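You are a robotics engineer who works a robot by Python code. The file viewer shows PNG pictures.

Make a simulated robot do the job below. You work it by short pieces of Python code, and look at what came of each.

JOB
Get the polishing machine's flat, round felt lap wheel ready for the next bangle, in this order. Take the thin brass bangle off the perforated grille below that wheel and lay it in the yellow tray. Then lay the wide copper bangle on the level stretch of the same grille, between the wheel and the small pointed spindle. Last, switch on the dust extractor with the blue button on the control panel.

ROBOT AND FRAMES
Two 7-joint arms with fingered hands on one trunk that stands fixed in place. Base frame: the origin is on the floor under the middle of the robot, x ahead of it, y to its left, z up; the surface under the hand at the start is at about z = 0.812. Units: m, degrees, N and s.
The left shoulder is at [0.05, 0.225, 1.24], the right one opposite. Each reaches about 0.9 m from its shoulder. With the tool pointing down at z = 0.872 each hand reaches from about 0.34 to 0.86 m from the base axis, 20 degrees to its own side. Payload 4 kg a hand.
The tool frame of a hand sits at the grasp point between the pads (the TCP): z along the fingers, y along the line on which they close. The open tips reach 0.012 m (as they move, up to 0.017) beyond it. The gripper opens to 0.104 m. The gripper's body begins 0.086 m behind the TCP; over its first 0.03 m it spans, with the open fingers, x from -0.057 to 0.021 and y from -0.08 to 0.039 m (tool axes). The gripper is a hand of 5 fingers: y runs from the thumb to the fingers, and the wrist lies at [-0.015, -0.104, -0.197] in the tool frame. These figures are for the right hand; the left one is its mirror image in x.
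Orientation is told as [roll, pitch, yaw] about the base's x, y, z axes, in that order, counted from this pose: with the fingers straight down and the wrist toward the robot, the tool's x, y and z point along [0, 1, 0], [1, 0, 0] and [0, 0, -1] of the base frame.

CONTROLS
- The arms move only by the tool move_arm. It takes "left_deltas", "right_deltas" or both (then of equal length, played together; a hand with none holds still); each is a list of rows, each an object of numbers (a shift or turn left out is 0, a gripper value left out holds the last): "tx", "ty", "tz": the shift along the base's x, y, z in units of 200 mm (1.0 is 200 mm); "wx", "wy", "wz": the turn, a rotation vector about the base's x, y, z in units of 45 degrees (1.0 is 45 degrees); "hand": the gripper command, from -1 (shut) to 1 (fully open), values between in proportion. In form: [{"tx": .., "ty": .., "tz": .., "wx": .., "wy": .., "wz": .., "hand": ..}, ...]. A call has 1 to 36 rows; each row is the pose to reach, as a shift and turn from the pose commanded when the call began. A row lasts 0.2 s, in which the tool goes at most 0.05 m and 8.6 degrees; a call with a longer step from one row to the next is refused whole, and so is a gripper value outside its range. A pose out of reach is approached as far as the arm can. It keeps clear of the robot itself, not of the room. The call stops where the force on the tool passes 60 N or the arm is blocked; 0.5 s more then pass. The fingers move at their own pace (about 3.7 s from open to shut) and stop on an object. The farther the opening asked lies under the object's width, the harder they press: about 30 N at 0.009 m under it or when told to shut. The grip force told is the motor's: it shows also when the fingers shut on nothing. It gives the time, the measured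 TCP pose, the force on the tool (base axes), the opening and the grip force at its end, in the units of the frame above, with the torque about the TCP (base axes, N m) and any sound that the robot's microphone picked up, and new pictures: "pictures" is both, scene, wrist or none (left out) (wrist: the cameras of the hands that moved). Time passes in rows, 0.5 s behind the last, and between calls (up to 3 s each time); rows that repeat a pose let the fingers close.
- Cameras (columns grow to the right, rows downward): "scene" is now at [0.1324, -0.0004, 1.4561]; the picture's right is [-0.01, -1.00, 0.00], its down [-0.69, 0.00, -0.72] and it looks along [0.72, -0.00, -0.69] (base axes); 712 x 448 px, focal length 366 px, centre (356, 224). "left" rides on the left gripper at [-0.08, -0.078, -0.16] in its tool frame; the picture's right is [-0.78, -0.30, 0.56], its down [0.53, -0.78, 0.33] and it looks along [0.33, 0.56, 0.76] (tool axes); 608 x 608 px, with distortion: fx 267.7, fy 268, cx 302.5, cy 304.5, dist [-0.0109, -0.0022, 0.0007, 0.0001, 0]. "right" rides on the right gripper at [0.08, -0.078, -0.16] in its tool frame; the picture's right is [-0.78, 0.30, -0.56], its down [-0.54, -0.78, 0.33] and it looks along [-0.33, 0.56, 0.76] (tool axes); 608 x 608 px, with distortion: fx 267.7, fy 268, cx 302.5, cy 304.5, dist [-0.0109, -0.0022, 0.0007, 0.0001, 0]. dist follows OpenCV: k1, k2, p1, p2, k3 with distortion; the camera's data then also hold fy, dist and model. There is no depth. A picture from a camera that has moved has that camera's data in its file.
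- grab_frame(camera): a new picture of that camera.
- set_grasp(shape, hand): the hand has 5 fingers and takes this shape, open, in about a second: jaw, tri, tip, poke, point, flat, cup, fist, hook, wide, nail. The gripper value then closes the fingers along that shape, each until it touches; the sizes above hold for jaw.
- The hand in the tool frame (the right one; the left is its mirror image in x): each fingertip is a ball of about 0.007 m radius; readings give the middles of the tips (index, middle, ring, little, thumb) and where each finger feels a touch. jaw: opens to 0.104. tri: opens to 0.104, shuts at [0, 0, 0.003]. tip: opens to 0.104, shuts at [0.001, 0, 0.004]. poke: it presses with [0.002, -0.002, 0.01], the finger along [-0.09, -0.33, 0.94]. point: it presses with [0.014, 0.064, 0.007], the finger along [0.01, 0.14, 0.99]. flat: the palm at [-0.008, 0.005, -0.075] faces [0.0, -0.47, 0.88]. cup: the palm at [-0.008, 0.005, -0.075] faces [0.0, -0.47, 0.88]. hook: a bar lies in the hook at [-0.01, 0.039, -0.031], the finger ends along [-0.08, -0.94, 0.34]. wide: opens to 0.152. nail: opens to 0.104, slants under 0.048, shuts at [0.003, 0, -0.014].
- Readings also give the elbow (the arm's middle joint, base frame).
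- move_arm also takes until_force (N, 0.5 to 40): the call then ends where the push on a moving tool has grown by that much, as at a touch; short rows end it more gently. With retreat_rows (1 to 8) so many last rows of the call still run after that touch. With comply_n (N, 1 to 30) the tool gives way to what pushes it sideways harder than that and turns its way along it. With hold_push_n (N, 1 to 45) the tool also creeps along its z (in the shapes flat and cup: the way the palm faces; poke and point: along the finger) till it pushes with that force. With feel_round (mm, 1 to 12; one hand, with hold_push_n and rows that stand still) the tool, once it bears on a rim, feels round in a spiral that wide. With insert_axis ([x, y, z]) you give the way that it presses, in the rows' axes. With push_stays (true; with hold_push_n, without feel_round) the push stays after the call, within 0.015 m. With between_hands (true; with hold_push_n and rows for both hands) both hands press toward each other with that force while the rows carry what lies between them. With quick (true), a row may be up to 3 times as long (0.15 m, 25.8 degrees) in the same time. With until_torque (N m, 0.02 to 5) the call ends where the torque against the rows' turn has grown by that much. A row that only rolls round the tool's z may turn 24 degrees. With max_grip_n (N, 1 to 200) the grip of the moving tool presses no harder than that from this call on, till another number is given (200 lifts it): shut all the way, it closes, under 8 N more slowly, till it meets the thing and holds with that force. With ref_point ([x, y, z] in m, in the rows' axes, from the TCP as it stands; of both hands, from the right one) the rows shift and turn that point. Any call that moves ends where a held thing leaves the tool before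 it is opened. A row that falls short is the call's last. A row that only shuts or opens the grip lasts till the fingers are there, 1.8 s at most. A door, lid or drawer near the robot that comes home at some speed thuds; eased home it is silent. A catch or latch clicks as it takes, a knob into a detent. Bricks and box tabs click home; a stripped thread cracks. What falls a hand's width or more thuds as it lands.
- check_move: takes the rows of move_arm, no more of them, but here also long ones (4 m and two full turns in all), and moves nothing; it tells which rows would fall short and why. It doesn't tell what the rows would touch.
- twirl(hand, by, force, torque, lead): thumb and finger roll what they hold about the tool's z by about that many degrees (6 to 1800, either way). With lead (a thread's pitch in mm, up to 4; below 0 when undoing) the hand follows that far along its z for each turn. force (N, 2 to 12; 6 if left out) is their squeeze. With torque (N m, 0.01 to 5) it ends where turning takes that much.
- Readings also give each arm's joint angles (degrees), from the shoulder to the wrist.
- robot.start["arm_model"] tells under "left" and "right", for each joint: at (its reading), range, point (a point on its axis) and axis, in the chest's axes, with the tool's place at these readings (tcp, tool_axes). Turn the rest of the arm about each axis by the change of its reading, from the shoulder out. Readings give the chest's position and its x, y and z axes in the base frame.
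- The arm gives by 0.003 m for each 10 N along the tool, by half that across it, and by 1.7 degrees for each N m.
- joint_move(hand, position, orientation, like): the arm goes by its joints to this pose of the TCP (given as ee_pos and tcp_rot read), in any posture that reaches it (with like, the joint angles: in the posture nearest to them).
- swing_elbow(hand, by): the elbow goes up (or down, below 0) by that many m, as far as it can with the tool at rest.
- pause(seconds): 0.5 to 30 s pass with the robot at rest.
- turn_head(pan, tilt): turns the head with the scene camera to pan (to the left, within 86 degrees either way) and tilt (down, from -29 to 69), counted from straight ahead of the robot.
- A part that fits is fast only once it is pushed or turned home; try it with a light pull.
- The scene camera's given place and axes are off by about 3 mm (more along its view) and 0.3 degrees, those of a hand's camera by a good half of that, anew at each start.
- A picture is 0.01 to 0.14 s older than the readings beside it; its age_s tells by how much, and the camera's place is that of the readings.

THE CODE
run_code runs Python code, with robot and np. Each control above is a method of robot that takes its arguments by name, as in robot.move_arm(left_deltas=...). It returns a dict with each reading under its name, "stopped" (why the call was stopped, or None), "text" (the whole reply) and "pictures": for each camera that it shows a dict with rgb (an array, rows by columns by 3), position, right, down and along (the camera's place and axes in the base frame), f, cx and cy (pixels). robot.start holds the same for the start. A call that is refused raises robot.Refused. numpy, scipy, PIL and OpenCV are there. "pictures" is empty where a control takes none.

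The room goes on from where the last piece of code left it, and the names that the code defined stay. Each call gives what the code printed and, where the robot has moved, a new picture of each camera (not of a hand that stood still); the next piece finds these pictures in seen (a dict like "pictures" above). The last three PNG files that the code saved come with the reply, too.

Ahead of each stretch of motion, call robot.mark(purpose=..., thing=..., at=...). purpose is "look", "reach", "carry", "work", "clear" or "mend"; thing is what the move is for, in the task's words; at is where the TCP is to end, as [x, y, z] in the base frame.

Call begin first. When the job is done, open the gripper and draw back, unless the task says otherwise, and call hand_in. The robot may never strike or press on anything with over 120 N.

Request:
begin()

```text
The code runs in /workdir/runs/start0.
clock: 0.0
left_ee_pos: [0.5343, 0.2669, 1.2052]
left_tcp_rot: [0.0, 0.0, 3.6]
left_wrist_force: [-0.2, 0.1, -0.8]
left_moment: [0.01, 0.01, 0.0]
left_opening: 0.1033
left_grip_force: 0.0
left_shape: jaw
left_fingertips: [[-0.0062, 0.0579, 0.0034], [0.0106, 0.059, 0.0039], [0.0281, 0.0595, 0.0004], [0.0436, 0.0572, -0.0185], [0.0002, -0.0585, 0.0017]]
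left_joint angles: [78.2, 52.1, -44.9, 111.7, 63.6, -104.0, 47.9]
left_elbow: [0.2716, 0.4933, 1.2072]
right_ee_pos: [0.6141, -0.1758, 1.2168]
right_tcp_rot: [-0.1, 0.0, 3.4]
right_wrist_force: [0.2, 0.1, -0.4]
right_moment: [0.01, -0.01, 0.02]
right_opening: 0.1037
right_grip_force: 0.2
right_shape: jaw
right_fingertips: [[0.0066, 0.0587, 0.0032], [-0.0115, 0.0599, 0.0037], [-0.0283, 0.0586, -0.0002], [-0.0441, 0.0565, -0.0193], [0.0, -0.0593, 0.0019]]
right_joint angles: [72.4, 22.6, -29.6, 94.0, 39.6, -112.5, 29.7]
right_elbow: [0.3673, -0.3507, 1.1569]
chest position: [0.0006, -0.0005, 1.2392]
chest axes: [[1.0, 0.0, 0.0], [0.0, 1.0, 0.0], [0.0, 0.0, 1.0]]
head pan, tilt: [-0.3, 43.6]
at 0 s; pictures: scene, right, left
```

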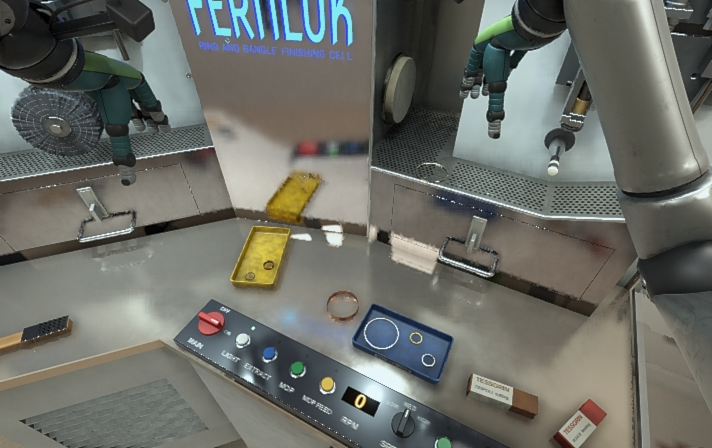

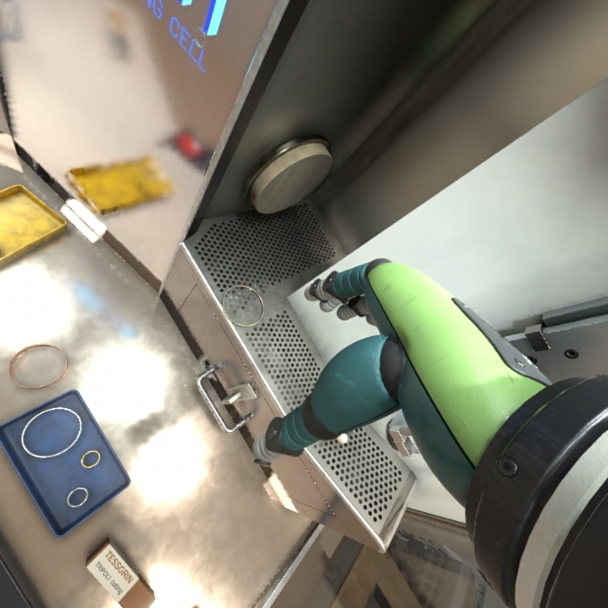

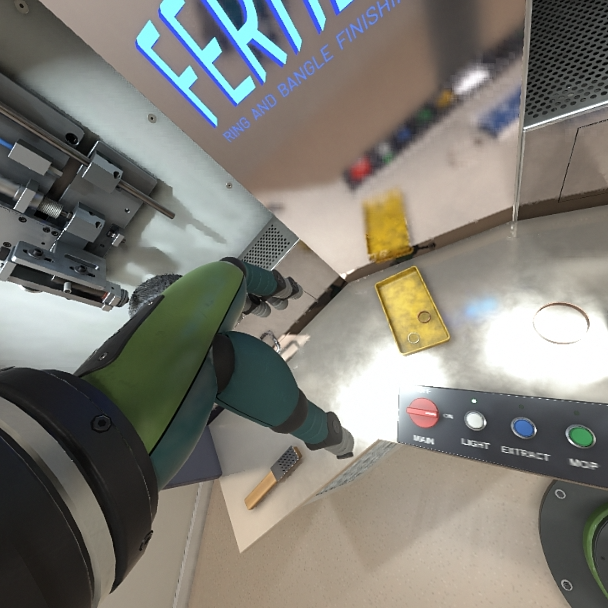

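```python
from PIL import Image
import cv2, json
S=robot.start
print(S.keys())
for k,p in S['pictures'].items():
    print(k,{a:b for a,b in p.items() if a!='rgb'})
    Image.fromarray(p['rgb']).save(f's_{k}.png')
print(S['arm_model'])
def crop(p,box,s,name):
    im=Image.fromarray(p['rgb']).crop(box)
    im=im.resize((im.width*s,im.height*s),Image.BICUBIC); im.save(name)
P0=S['pictures']
crop(P0['scene'],(340,30,660,260),4,'a.png')
crop(P0['right'],(160,120,440,480),4,'b.png')
crop(P0['scene'],(160,200,480,440),4,'c.png')
```

```text
dict_keys(['stopped', 'text', 'clock', 'left_ee_pos', 'left_tcp_rot', 'left_wrist_force', 'left_moment', 'left_opening', 'left_grip_force', 'left_shape', 'left_fingertips', 'left_joint angles', 'left_elbow', 'right_ee_pos', 'right_tcp_rot', 'right_wrist_force', 'right_moment', 'right_opening', 'right_grip_force', 'right_shape', 'right_fingertips', 'right_joint angles', 'right_elbow', 'chest position', 'chest axes', 'head pan, tilt', 'pictures', 'arm_model'])
scene {'position': array([ 1.3240e-01, -4.0000e-04,  1.4561e+00]), 'right': array([-0.005, -1.   ,  0.   ]), 'down': array([-0.6895,  0.0034, -0.7243]), 'along': array([ 0.7243, -0.0036, -0.6895]), 'f': 366.2, 'cx': 356.0, 'cy': 224.0, 'age_s': 0.028}
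right {'position': array([ 0.5329, -0.1011,  1.3758]), 'right': array([ 0.3449, -0.7563,  0.556 ]), 'down': array([-0.7433, -0.5817, -0.3303]), 'along': array([ 0.5732, -0.2993, -0.7628]), 'f': 267.7, 'cx': 302.5, 'cy': 304.5, 'fy': 268.0, 'dist': array([-0.0109, -0.0022,  0.0007,  0.0001,  0.    ]), 'model': 'radial', 'age_s': 0.039}
left {'position': array([0.4611, 0.1815, 1.3648]), 'right': array([-0.248 , -0.7929, -0.5566]), 'down': array([-0.8084,  0.486 , -0.3321]), 'along': array([ 0.5338,  0.3675, -0.7615]), 'f': 267.7, 'cx': 302.5, 'cy': 304.5, 'fy': 268.0, 'dist': array([-0.0109, -0.0022,  0.0007,  0.0001,  0.    ]), 'model': 'radial', 'age_s': 0.043}
{'left': {'at': [78.18, 52.1, -44.87, 111.71, 63.55, -103.98, 47.88], 'range': [[-66.0, 170.0], [-23.0, 147.0], [-147.0, 147.0], [2.0, 144.0], [-164.0, 164.0], [-115.0, 115.0], [-172.0, 172.0]], 'point': [[0.05, 0.155, 0.0], [0.05, 0.225, 0.0], [0.1131, 0.3078, -0.0132], [0.2743, 0.4925, -0.0324], [0.3347, 0.4306, 0.0313], [0.4287, 0.2748, 0.1626], [0.4617, 0.2768, 0.1187]], 'axis': [[0.0, -1.0, 0.0], [0.2048, 0.0, 0.9788], [-0.6013, -0.7891, 0.1258], [0.4029, -0.4354, -0.8051], [-0.4187, 0.6945, -0.5851], [-0.5492, -0.7068, -0.4459], [-0.6006, -0.0371, 0.7987]], 'slides': [False, False, False, False, False, False, False], 'tcp': [0.5339, 0.2662, -0.0346], 'tool_axes': [[-0.0627, 0.998, -0.0008], [0.998, 0.0627, -0.0001], [0.0, -0.0008, -1.0]]}, 'right': {'at': [72.39, 22.6, -29.63, 93.95, 39.58, -112.49, 29.7], 'range': [[-66.0, 170.0], [-23.0, 147.0], [-147.0, 147.0], [2.0, 144.0], [-164.0, 164.0], [-115.0, 115.0], [-172.0, 172.0]], 'point': [[0.05, -0.155, 0.0], [0.05, -0.225, 0.0], [0.1424, -0.2653, -0.0293], [0.3669, -0.3504, -0.0824], [0.4254, -0.3065, -0.0036], [0.5112, -0.1984, 0.1733], [0.5442, -0.1963, 0.1293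]], 'axis': [[0.0, -1.0, 0.0], [-0.3026, 0.0, -0.9531], [0.88, -0.3842, -0.2794], [-0.1687, -0.8025, 0.5723], [0.3824, 0.4819, 0.7884], [0.4488, -0.8427, 0.2974], [0.6, 0.0375, -0.7991]], 'slides': [False, False, False, False, False, False, False], 'tcp': [0.6144, -0.1769, -0.024], 'tool_axes': [[-0.0618, 0.9981, 0.0005], [0.9981, 0.0618, -0.0008], [-0.0008, 0.0005, -1.0]]}}
at 0 s; pictures: a.png, b.png, c.png
```

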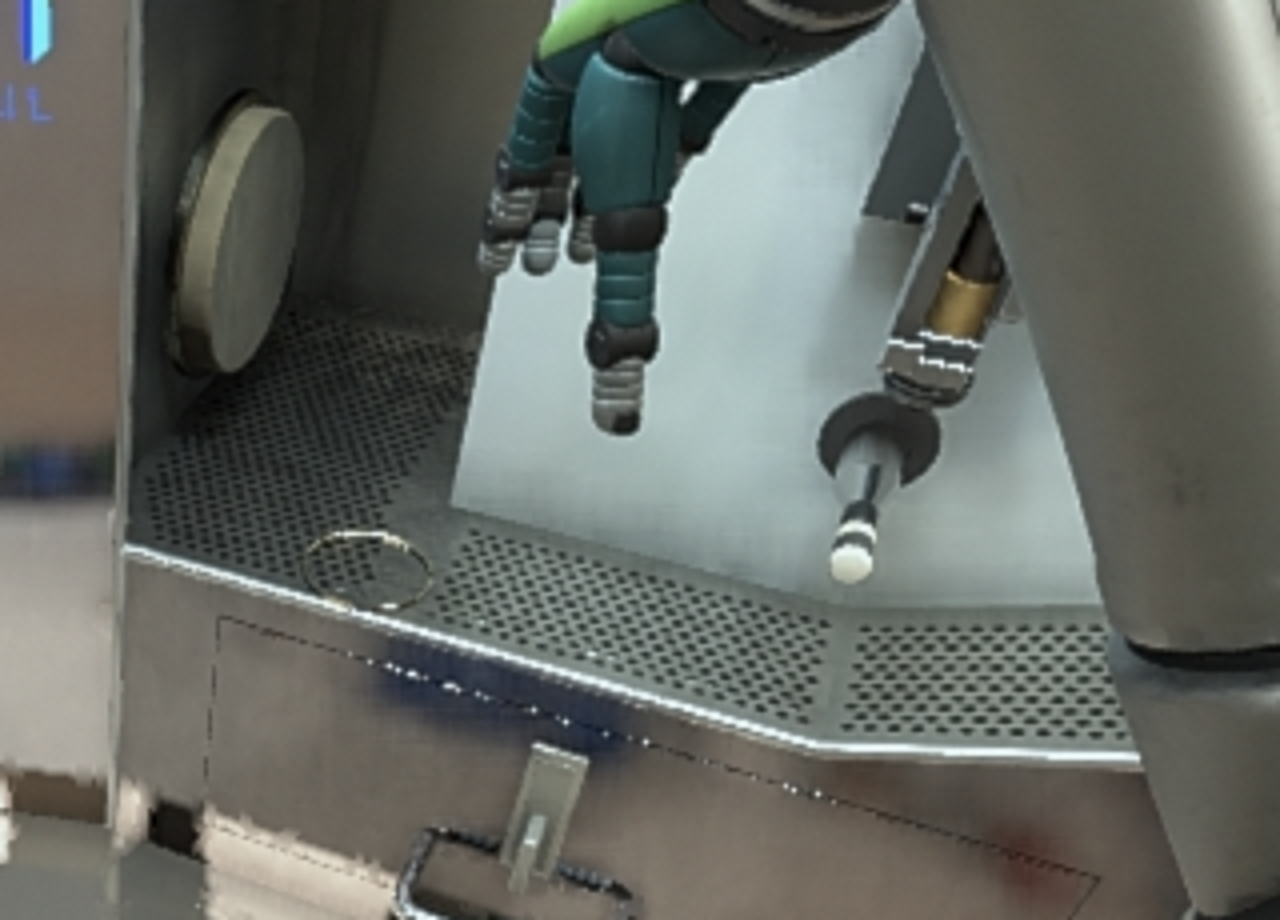

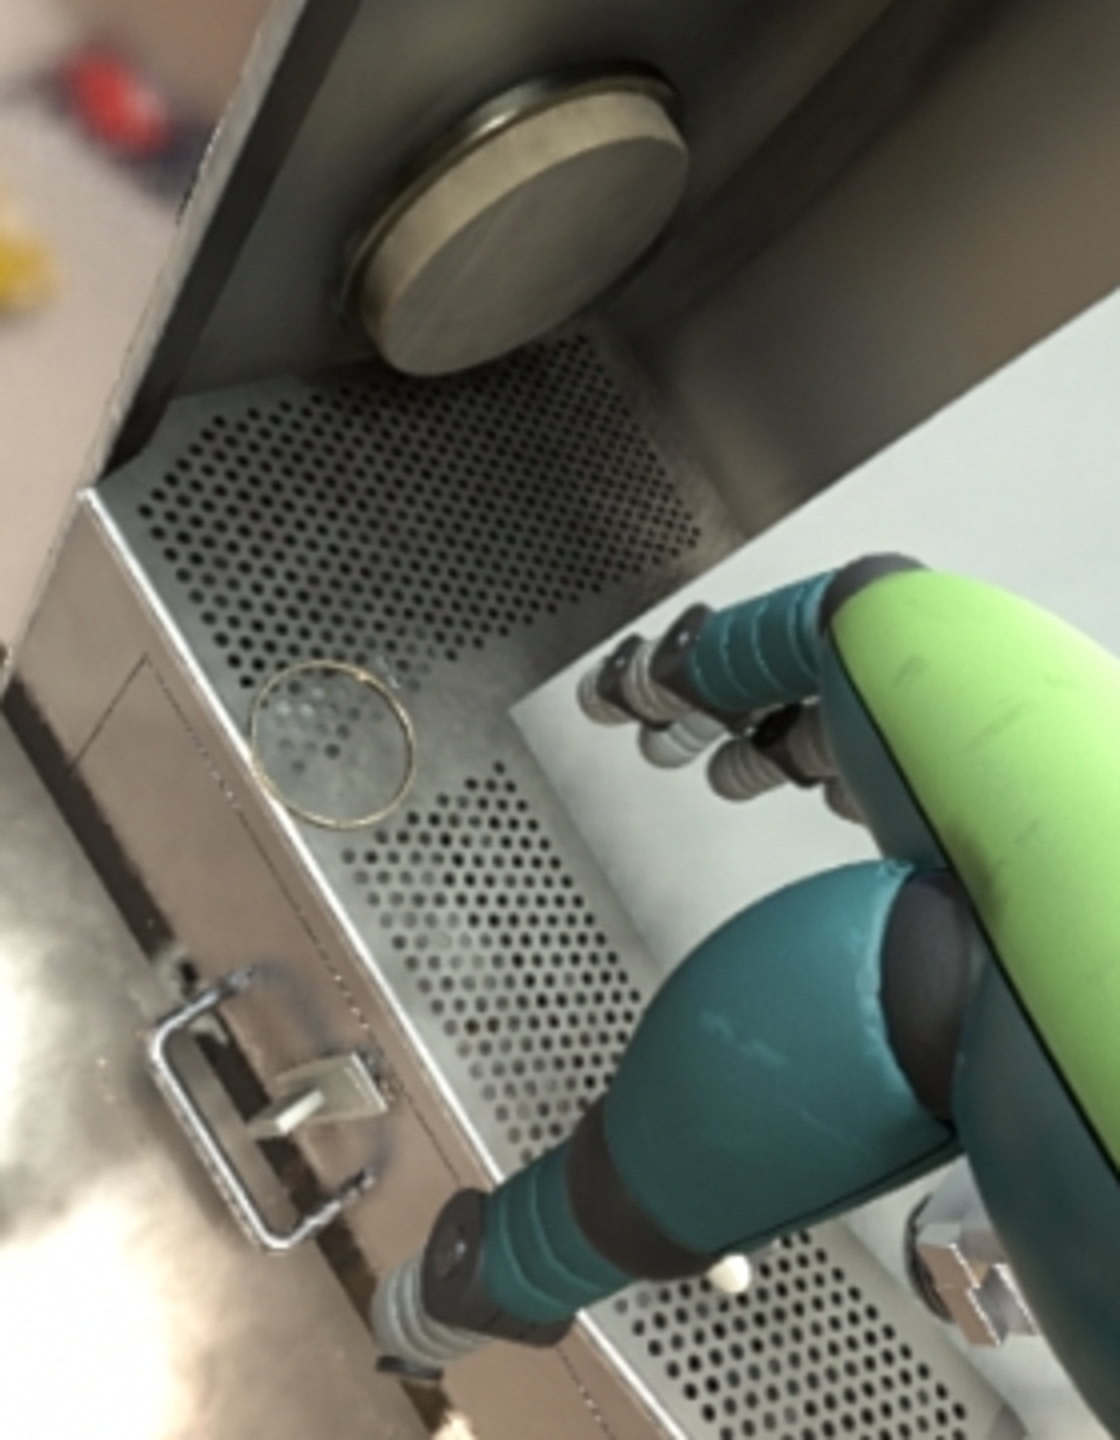

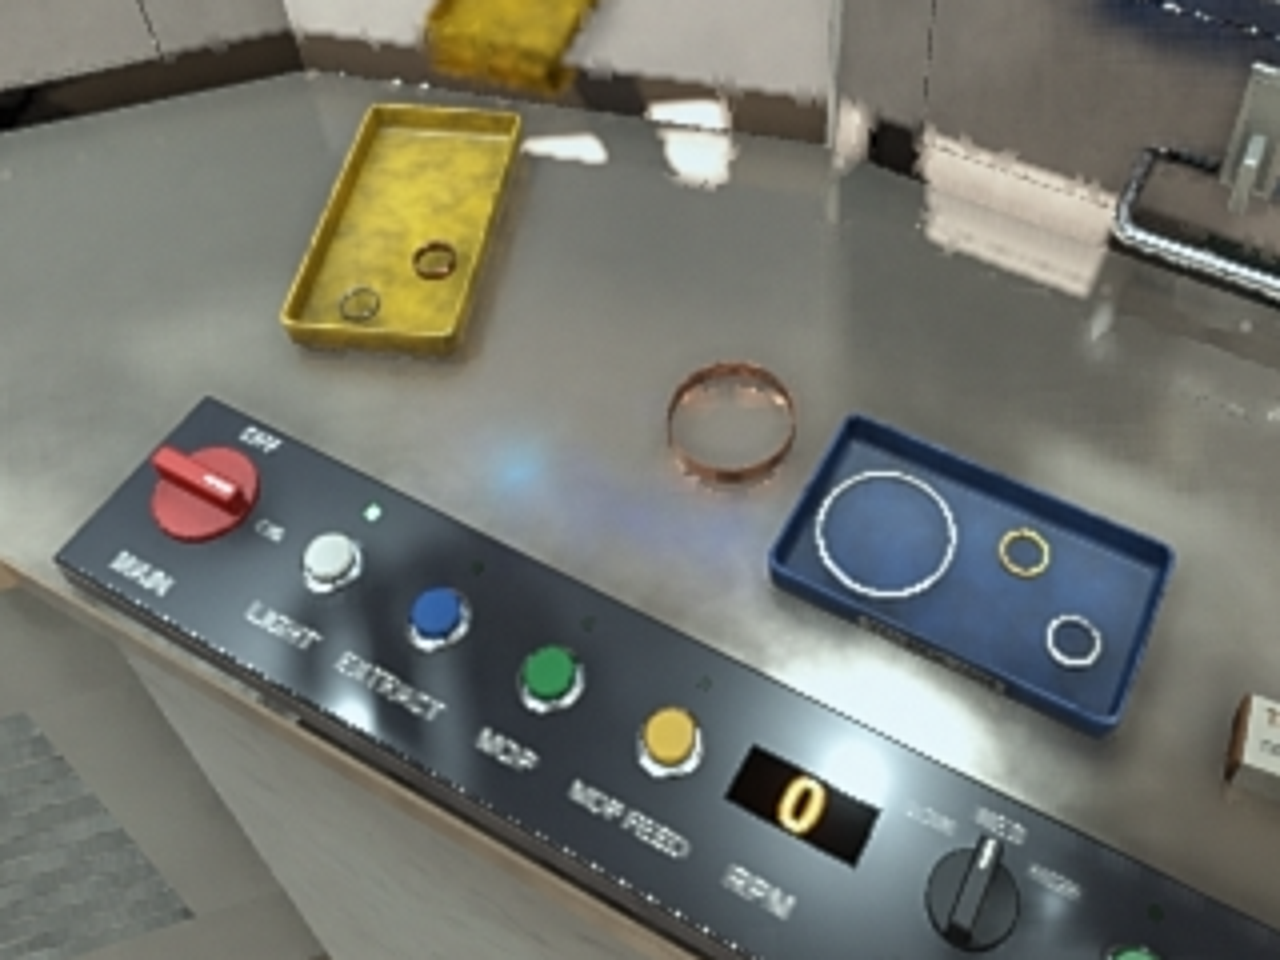

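```python
def K(p): return np.array([[p['f'],0,p['cx']],[0,p.get('fy',p['f']),p['cy']],[0,0,1.]])
def Rm(p):
    R=np.array([p['right'],p['down'],p['along']],float)
    u,s,vt=np.linalg.svd(R); return u@vt
def ray(p,uv):
    d=np.array(p.get('dist',np.zeros(5)),float)
    xy=cv2.undistortPoints(np.array([[uv]],float),K(p),d)[0,0]
    v=Rm(p).T@np.array([xy[0],xy[1],1]); return np.array(p['position'],float),v/np.linalg.norm(v)
def proj(p,X):
    X=np.atleast_2d(np.array(X,float))
    Xc=(X-p['position'])@Rm(p).T
    uv,_=cv2.projectPoints(Xc,np.zeros(3),np.zeros(3),K(p),np.array(p.get('dist',np.zeros(5)),float))
    return uv[:,0]
def onz(p,uv,z):
    o,v=ray(p,uv); return o+v*(z-o[2])/v[2]
def tri(*obs):
    A=np.zeros((3,3));b=np.zeros(3)
    for p,uv in obs:
        o,v=ray(p,uv);M=np.eye(3)-np.outer(v,v);A+=M;b+=M@o
    X=np.linalg.solve(A,b)
    return X,[np.round(proj(p,X)[0]-uv,1) for p,uv in obs]
np.set_printoptions(precision=4,suppress=True)
sc,rc,lc=P0['scene'],P0['right'],P0['left']
A=lambda x,y:(340+(x+.5)/4-.5,30+(y+.5)/4-.5)
B=lambda x,y:(160+(x+.5)/4-.5,120+(y+.5)/4-.5)
C=lambda x,y:(160+(x+.5)/4-.5,200+(y+.5)/4-.5)
print('brass',tri((sc,A(368,571)),(rc,B(332,745))))
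print('wall corner',tri((sc,A(452,503)),(rc,B(510,711))))
print('front left',tri((sc,A(125,548)),(rc,B(85,490))))
print('spindle tip',tri((sc,A(851,565)),(rc,B(730,1273))))
print('wheel',tri((sc,A(258,240)),(rc,B(530,255))))
print('drawer corner',tri((sc,A(220,617)),(rc,B(148,655))))
print('copper',tri((sc,C(731,420)),(rc,(39,366)),(lc,(561,322))))
print('blue',tri((sc,C(436,610)),(lc,(523,427))))
print('green',tri((sc,C(549,670)),(lc,(581,436))))
print('tray',tri((sc,C(283,322)),(lc,(404,354))),tri((sc,C(455,340)),(lc,(451,338))),tri((sc,C(372,105)),(lc,(375,283))),tri((sc,C(520,113)),(lc,(416,266))))
crop(lc,(340,230,608,480),4,'a.png')
crop(rc,(0,160,200,420),5,'b.png')
crop(rc,(260,360,500,608),4,'c.png')
```

```text
brass (array([ 0.7224, -0.1521,  1.0337]), [array([0.1, 0. ]), array([-0.1, -0.1])])
wall corner (array([ 0.7824, -0.2053,  1.0337]), [array([ 0.2, -0. ]), array([-0.2, -0.2])])
front left (array([ 0.7517, -0.0337,  1.0274]), [array([0., 0.]), array([-0., -0.])])
spindle tip (array([ 0.6107, -0.3156,  1.1163]), [array([ 0.5, -0.2]), array([-0.6, -0.3])])
wheel (array([ 0.8734, -0.1036,  1.1347]), [array([-0.1, -0.1]), array([0. , 0.2])])
drawer corner (array([ 0.7264, -0.0824,  1.0024]), [array([0.3, 0.1]), array([-0.3, -0.4])])
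copper (array([0.5573, 0.0264, 0.8242]), [array([-0.6,  0.6]), array([ 0.7, -1.4]), array([ 2. , -0.1])])
blue (array([0.4448, 0.1541, 0.846 ]), [array([-1. ,  0.5]), array([ 0.8, -1.1])])
green (array([0.4169, 0.1011, 0.8465]), [array([-1.1,  0.6]), array([ 1. , -1.2])])
tray (array([0.6077, 0.2602, 0.8427]), [array([-0.1,  0. ]), array([ 0.1, -0.1])]) (array([0.6037, 0.1734, 0.8303]), [array([-0.9,  0.5]), array([ 0.7, -1. ])]) (array([0.7789, 0.2493, 0.8354]), [array([-0.1,  0. ]), array([ 0. , -0.1])]) (array([0.7626, 0.1578, 0.8421]), [array([-0.8,  0.6]), array([ 0.5, -1.1])])
at 0 s; pictures: a.png, b.png, c.png
```

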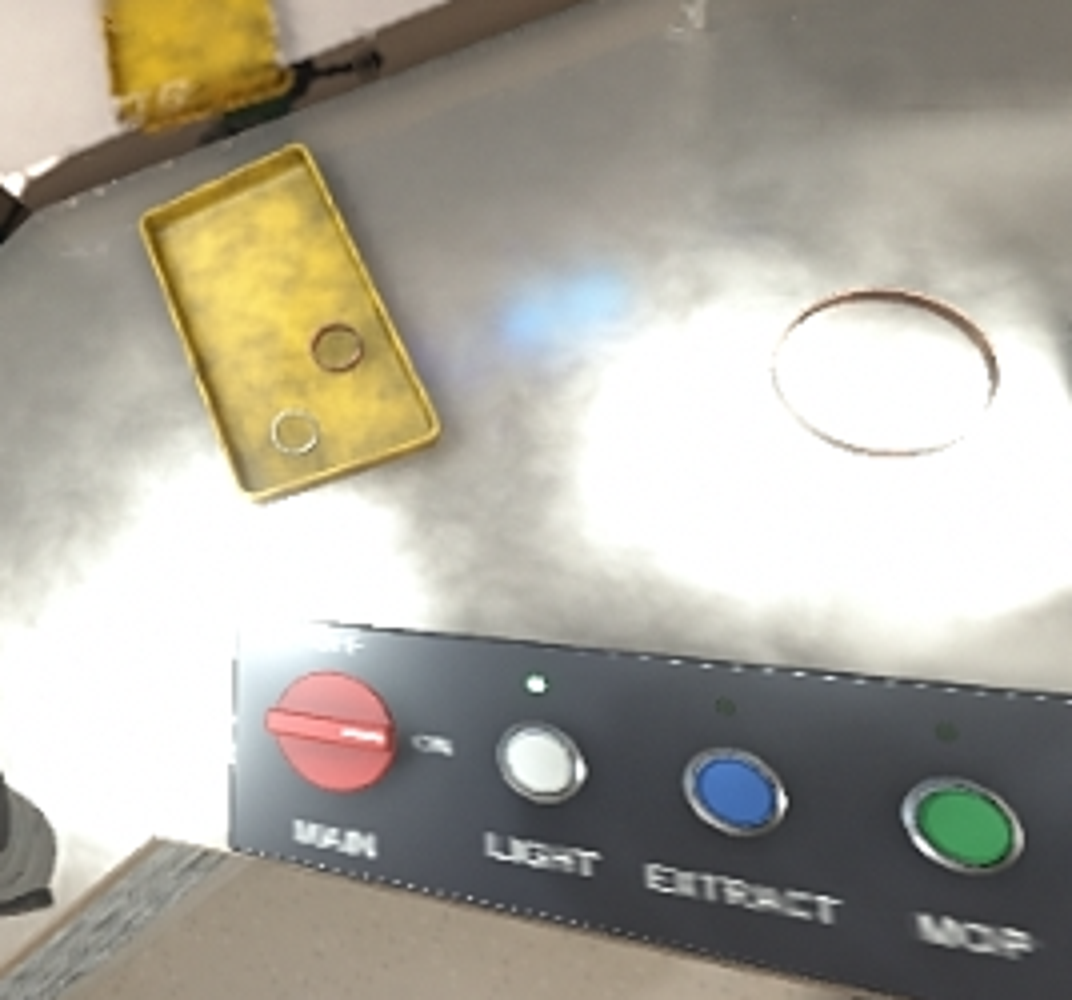

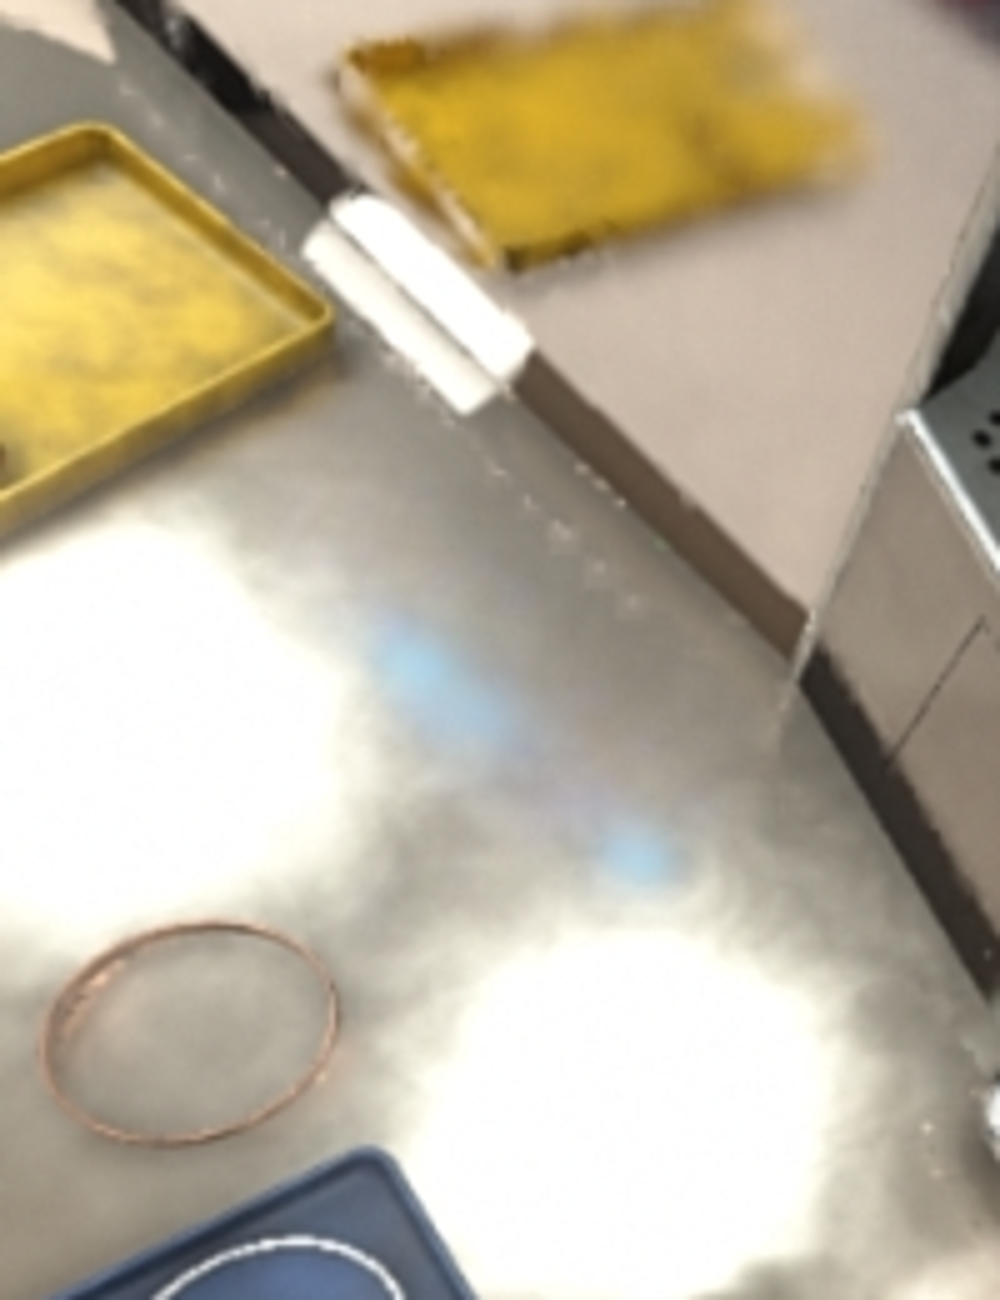

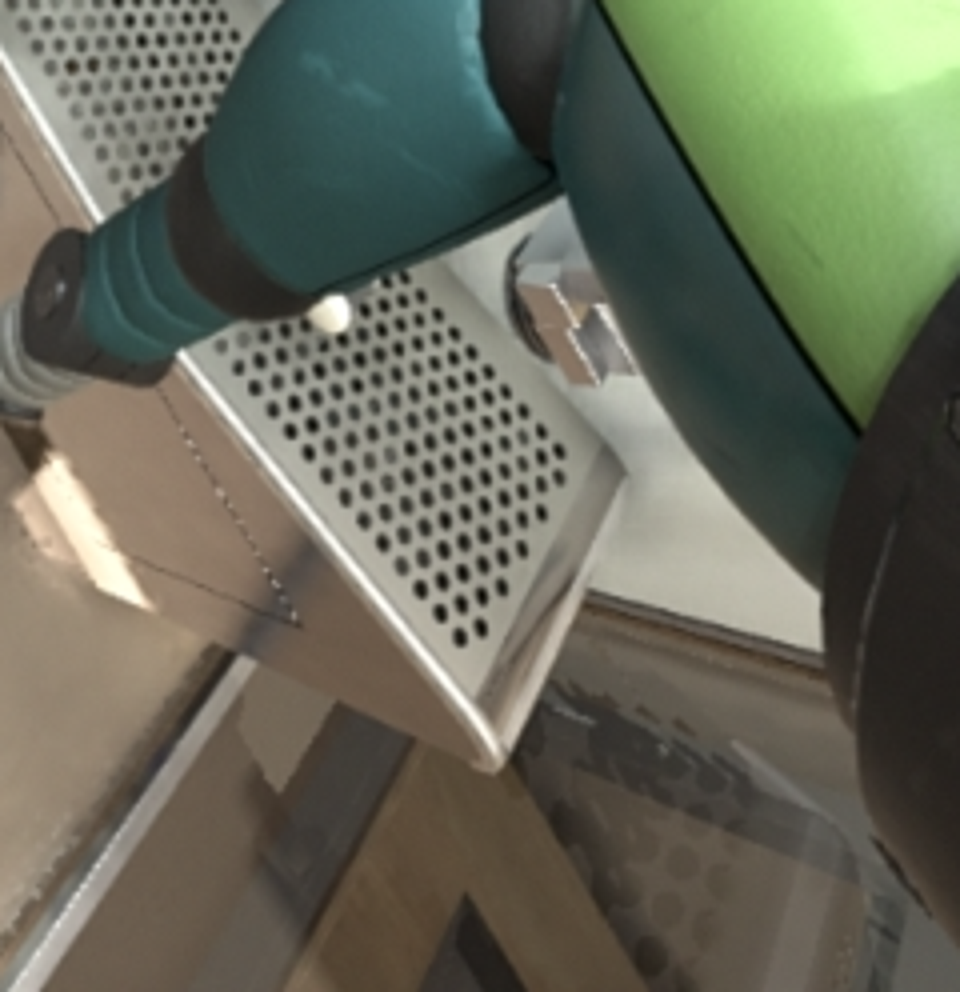

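```python
def topdown(p,z,x0,x1,y0,y1,res=0.0005,grid=0.05):
    xs=np.arange(x1,x0,-res); ys=np.arange(y1,y0,-res)
    Y,X=np.meshgrid(ys,xs)
    uv=proj(p,np.stack([X.ravel(),Y.ravel(),np.full(X.size,z)],1)).astype(np.float32)
    im=cv2.remap(p['rgb'],uv[:,0].reshape(X.shape),uv[:,1].reshape(X.shape),cv2.INTER_CUBIC).copy()
    if grid:
        for x in np.arange(np.ceil(x0/grid)*grid,x1,grid):
            r=int((x1-x)/res); cv2.line(im,(0,r),(12,r),(255,0,0),1); cv2.putText(im,f'{x:.2f}',(14,r+4),0,0.4,(255,0,0),1)
            for y in np.arange(np.ceil(y0/grid)*grid,y1,grid):
                c=int((y1-y)/res); cv2.drawMarker(im,(c,r),(255,0,0),0,7,1)
        for y in np.arange(np.ceil(y0/grid)*grid,y1,grid):
            c=int((y1-y)/res); cv2.putText(im,f'{y:.2f}',(c-15,12),0,0.4,(255,0,0),1)
    return im
def avg(cam,n=6):
    fr=[robot.grab_frame(camera=cam)['pictures'][cam] for _ in range(n)]
    p=dict(fr[-1]); p['rgb']=np.mean([f['rgb'] for f in fr],0).round().astype(np.uint8); return p
Image.fromarray(np.hstack([topdown(p,1.031,0.55,0.95,-0.45,0.0,0.0006) for p in (sc,rc)])).save('a.png')
Image.fromarray(np.hstack([topdown(p,0.815,0.4,0.85,-0.1,0.32,0.0006) for p in (sc,lc)])).save('b.png')
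robot.mark(purpose="look",thing="the room over the perforated grille",at=S['right_ee_pos'])
r=robot.turn_head(pan=-15,tilt=22)
sc2=r['pictures']['scene']
print(r['text'])
crop(sc2,(0,0,712,448),2,'c.png')
```

```text
clock: 1.2
left_ee_pos: [0.5343, 0.2669, 1.2052]
left_tcp_rot: [0.0, 0.0, 3.6]
left_wrist_force: [0.1, -0.2, 0.2]
left_moment: [-0.02, -0.04, 0.0]
left_opening: 0.1033
left_grip_force: 0.0
left_shape: jaw
left_fingertips: [[-0.0062, 0.0579, 0.0034], [0.0106, 0.059, 0.0039], [0.0281, 0.0595, 0.0004], [0.0436, 0.0572, -0.0185], [0.0002, -0.0585, 0.0017]]
left_joint angles: [78.2, 52.1, -44.9, 111.7, 63.6, -104.0, 47.9]
left_elbow: [0.2716, 0.4933, 1.2072]
right_ee_pos: [0.6141, -0.1758, 1.2168]
right_tcp_rot: [-0.1, 0.0, 3.4]
right_wrist_force: [0.3, 0.7, -0.4]
right_moment: [0.02, -0.01, 0.01]
right_opening: 0.1037
right_grip_force: 0.1
right_shape: jaw
right_fingertips: [[0.0066, 0.0587, 0.0032], [-0.0115, 0.0599, 0.0037], [-0.0283, 0.0586, -0.0002], [-0.0441, 0.0565, -0.0193], [0.0, -0.0593, 0.0019]]
right_joint angles: [72.4, 22.6, -29.6, 94.0, 39.6, -112.5, 29.7]
right_elbow: [0.3673, -0.3507, 1.1569]
chest position: [0.0006, -0.0005, 1.2392]
chest axes: [[1.0, 0.0, 0.0], [0.0, 1.0, 0.0], [0.0, 0.0, 1.0]]
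head pan, tilt: [-15.0, 22.1]
at 1 s; pictures: scene, a.png, b.png, c.png
```

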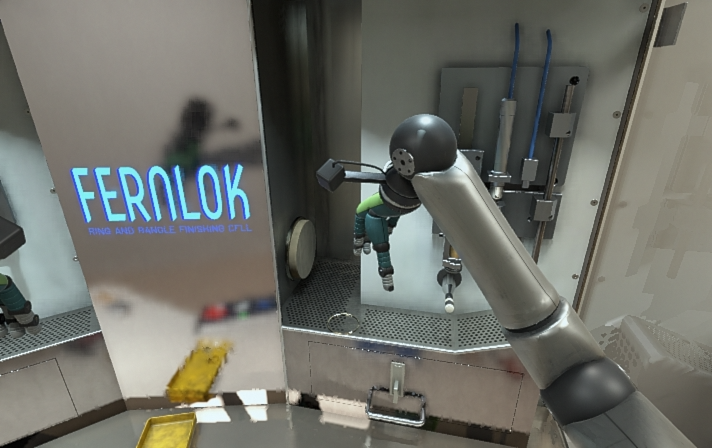

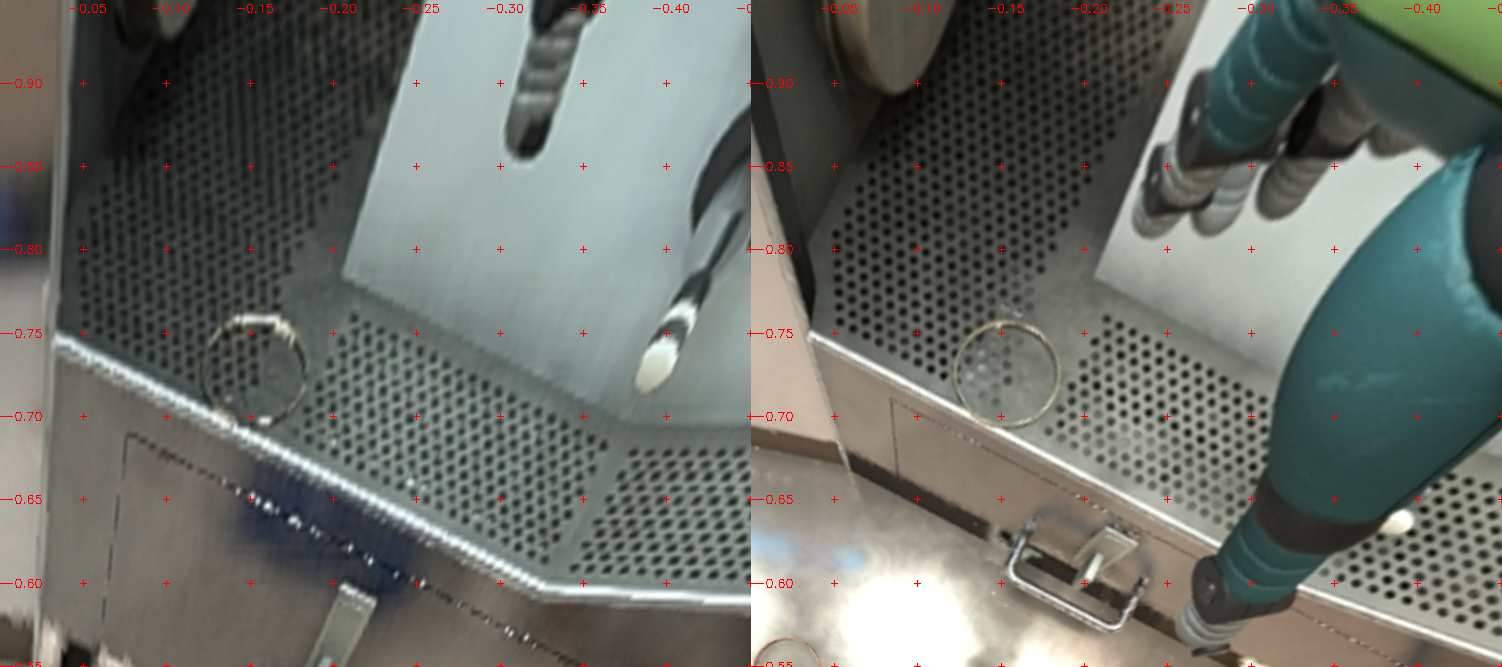

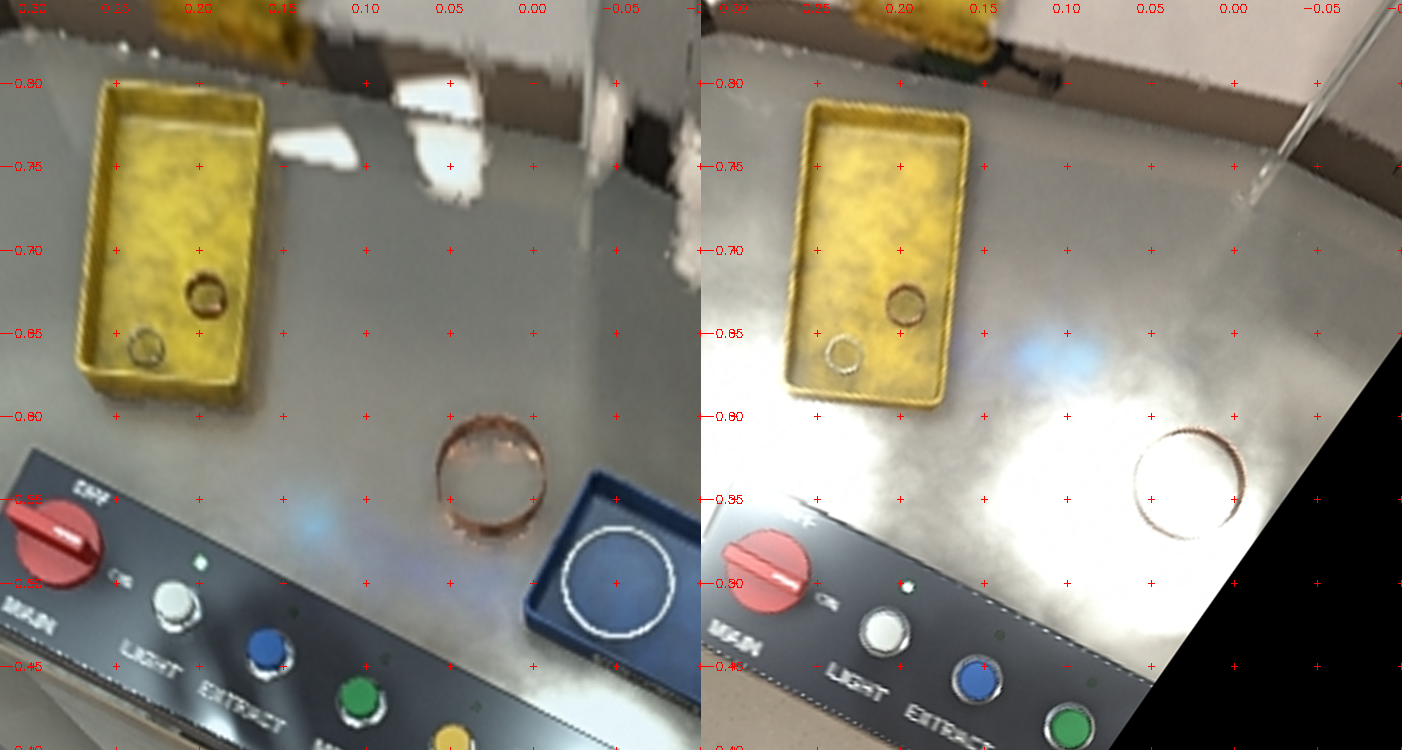

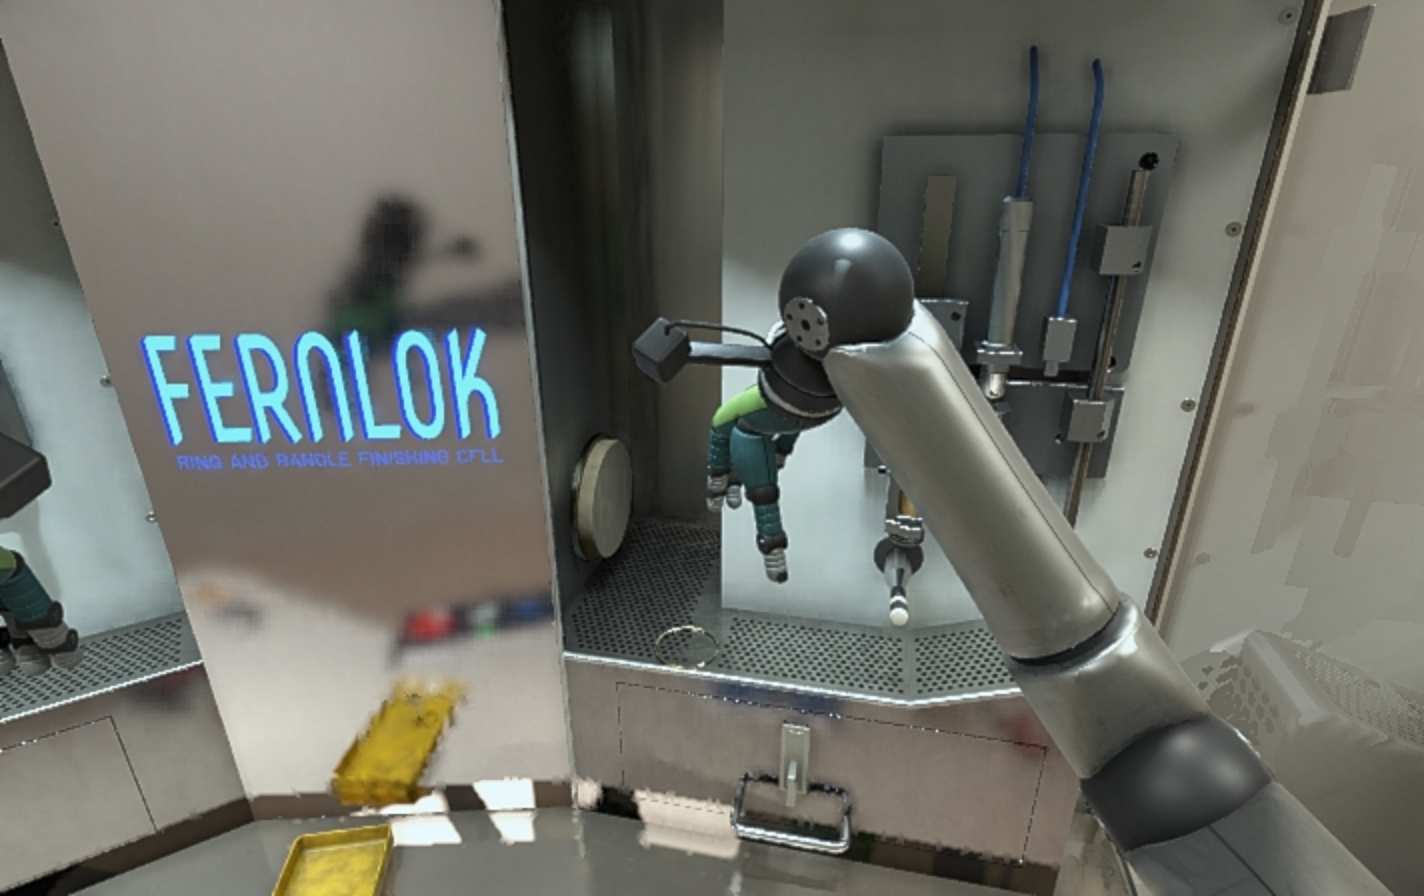

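```python
from scipy.spatial.transform import Rotation as Rot, Slerp
sc2=avg('scene',8); rc2=avg('right',8); lc2=avg('left',8)
print({a:b for a,b in sc2.items() if a!='rgb'})
crop(sc2,(310,295,390,355),14,'a.png')
crop(rc2,(205,270,285,345),14,'b.png')
crop(sc2,(410,140,600,360),5,'c.png')
R0=np.array([[0,1,0],[1,0,0],[0,0,-1.]]).T
def Rof(rpy): return Rot.from_euler('xyz',rpy,degrees=True)
cur={'right':(np.array(S['right_ee_pos']),Rof(S['right_tcp_rot'])),'left':(np.array(S['left_ee_pos']),Rof(S['left_tcp_rot']))}
def row(h,pos,R,hand=None):
    p0,Rr=cur[h]; d=(np.array(pos)-p0)/0.2; w=(R*Rr.inv()).as_rotvec(degrees=True)/45
    o=dict(tx=d[0],ty=d[1],tz=d[2],wx=w[0],wy=w[1],wz=w[2]); o={k:float(v) for k,v in o.items()}
    if hand is not None:o['hand']=float(hand)
    return o
def chk(h,*poses):
    return robot.check_move(**{h+'_deltas':[row(h,p,Rof(r)) for p,r in poses]})['text']
for pit in (0,-10,-20,-30):
    print(pit,chk('right',([0.702,-0.173,1.03],[0,0,42]),([0.62,-0.1,1.08],[0,0,42]),([0.70,0.195,0.815],[0,pit,33])))
```

```text
{'position': array([ 0.1397, -0.024 ,  1.4893]), 'right': array([-0.2585, -0.966 ,  0.    ]), 'down': array([-0.3631,  0.0972, -0.9267]), 'along': array([ 0.8952, -0.2396, -0.3759]), 'f': 366.2, 'cx': 356.0, 'cy': 224.0, 'age_s': 0.043}
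0 right hand would fall short: row 3 (row 3: the arm is stretched; short by 0.039 m and 1.0 degrees; no clear posture reaches the last pose from here)
right fingertips at the last pose, as now bent (base frame): [[0.746, 0.231, 0.811], [0.756, 0.217, 0.81], [0.765, 0.203, 0.814], [0.772, 0.189, 0.833], [0.651, 0.162, 0.812]]
-10 right hand would fall short: row 3 (row 3: the arm is stretched; short by 0.008 m and 0.0 degrees; no clear posture reaches the last pose from here)
right fingertips at the last pose, as now bent (base frame): [[0.745, 0.23, 0.821], [0.756, 0.217, 0.82], [0.764, 0.202, 0.824], [0.768, 0.187, 0.843], [0.652, 0.162, 0.802]]
-20 every row is in reach
right fingertips at the last pose, as now bent (base frame): [[0.744, 0.229, 0.831], [0.754, 0.216, 0.831], [0.762, 0.201, 0.834], [0.763, 0.184, 0.851], [0.654, 0.164, 0.792]]
-30 every row is in reach
right fingertips at the last pose, as now bent (base frame): [[0.74, 0.227, 0.841], [0.751, 0.214, 0.84], [0.758, 0.198, 0.844], [0.757, 0.18, 0.859], [0.658, 0.167, 0.783]]
at 1 s; pictures: scene, a.png, b.png, c.png
```

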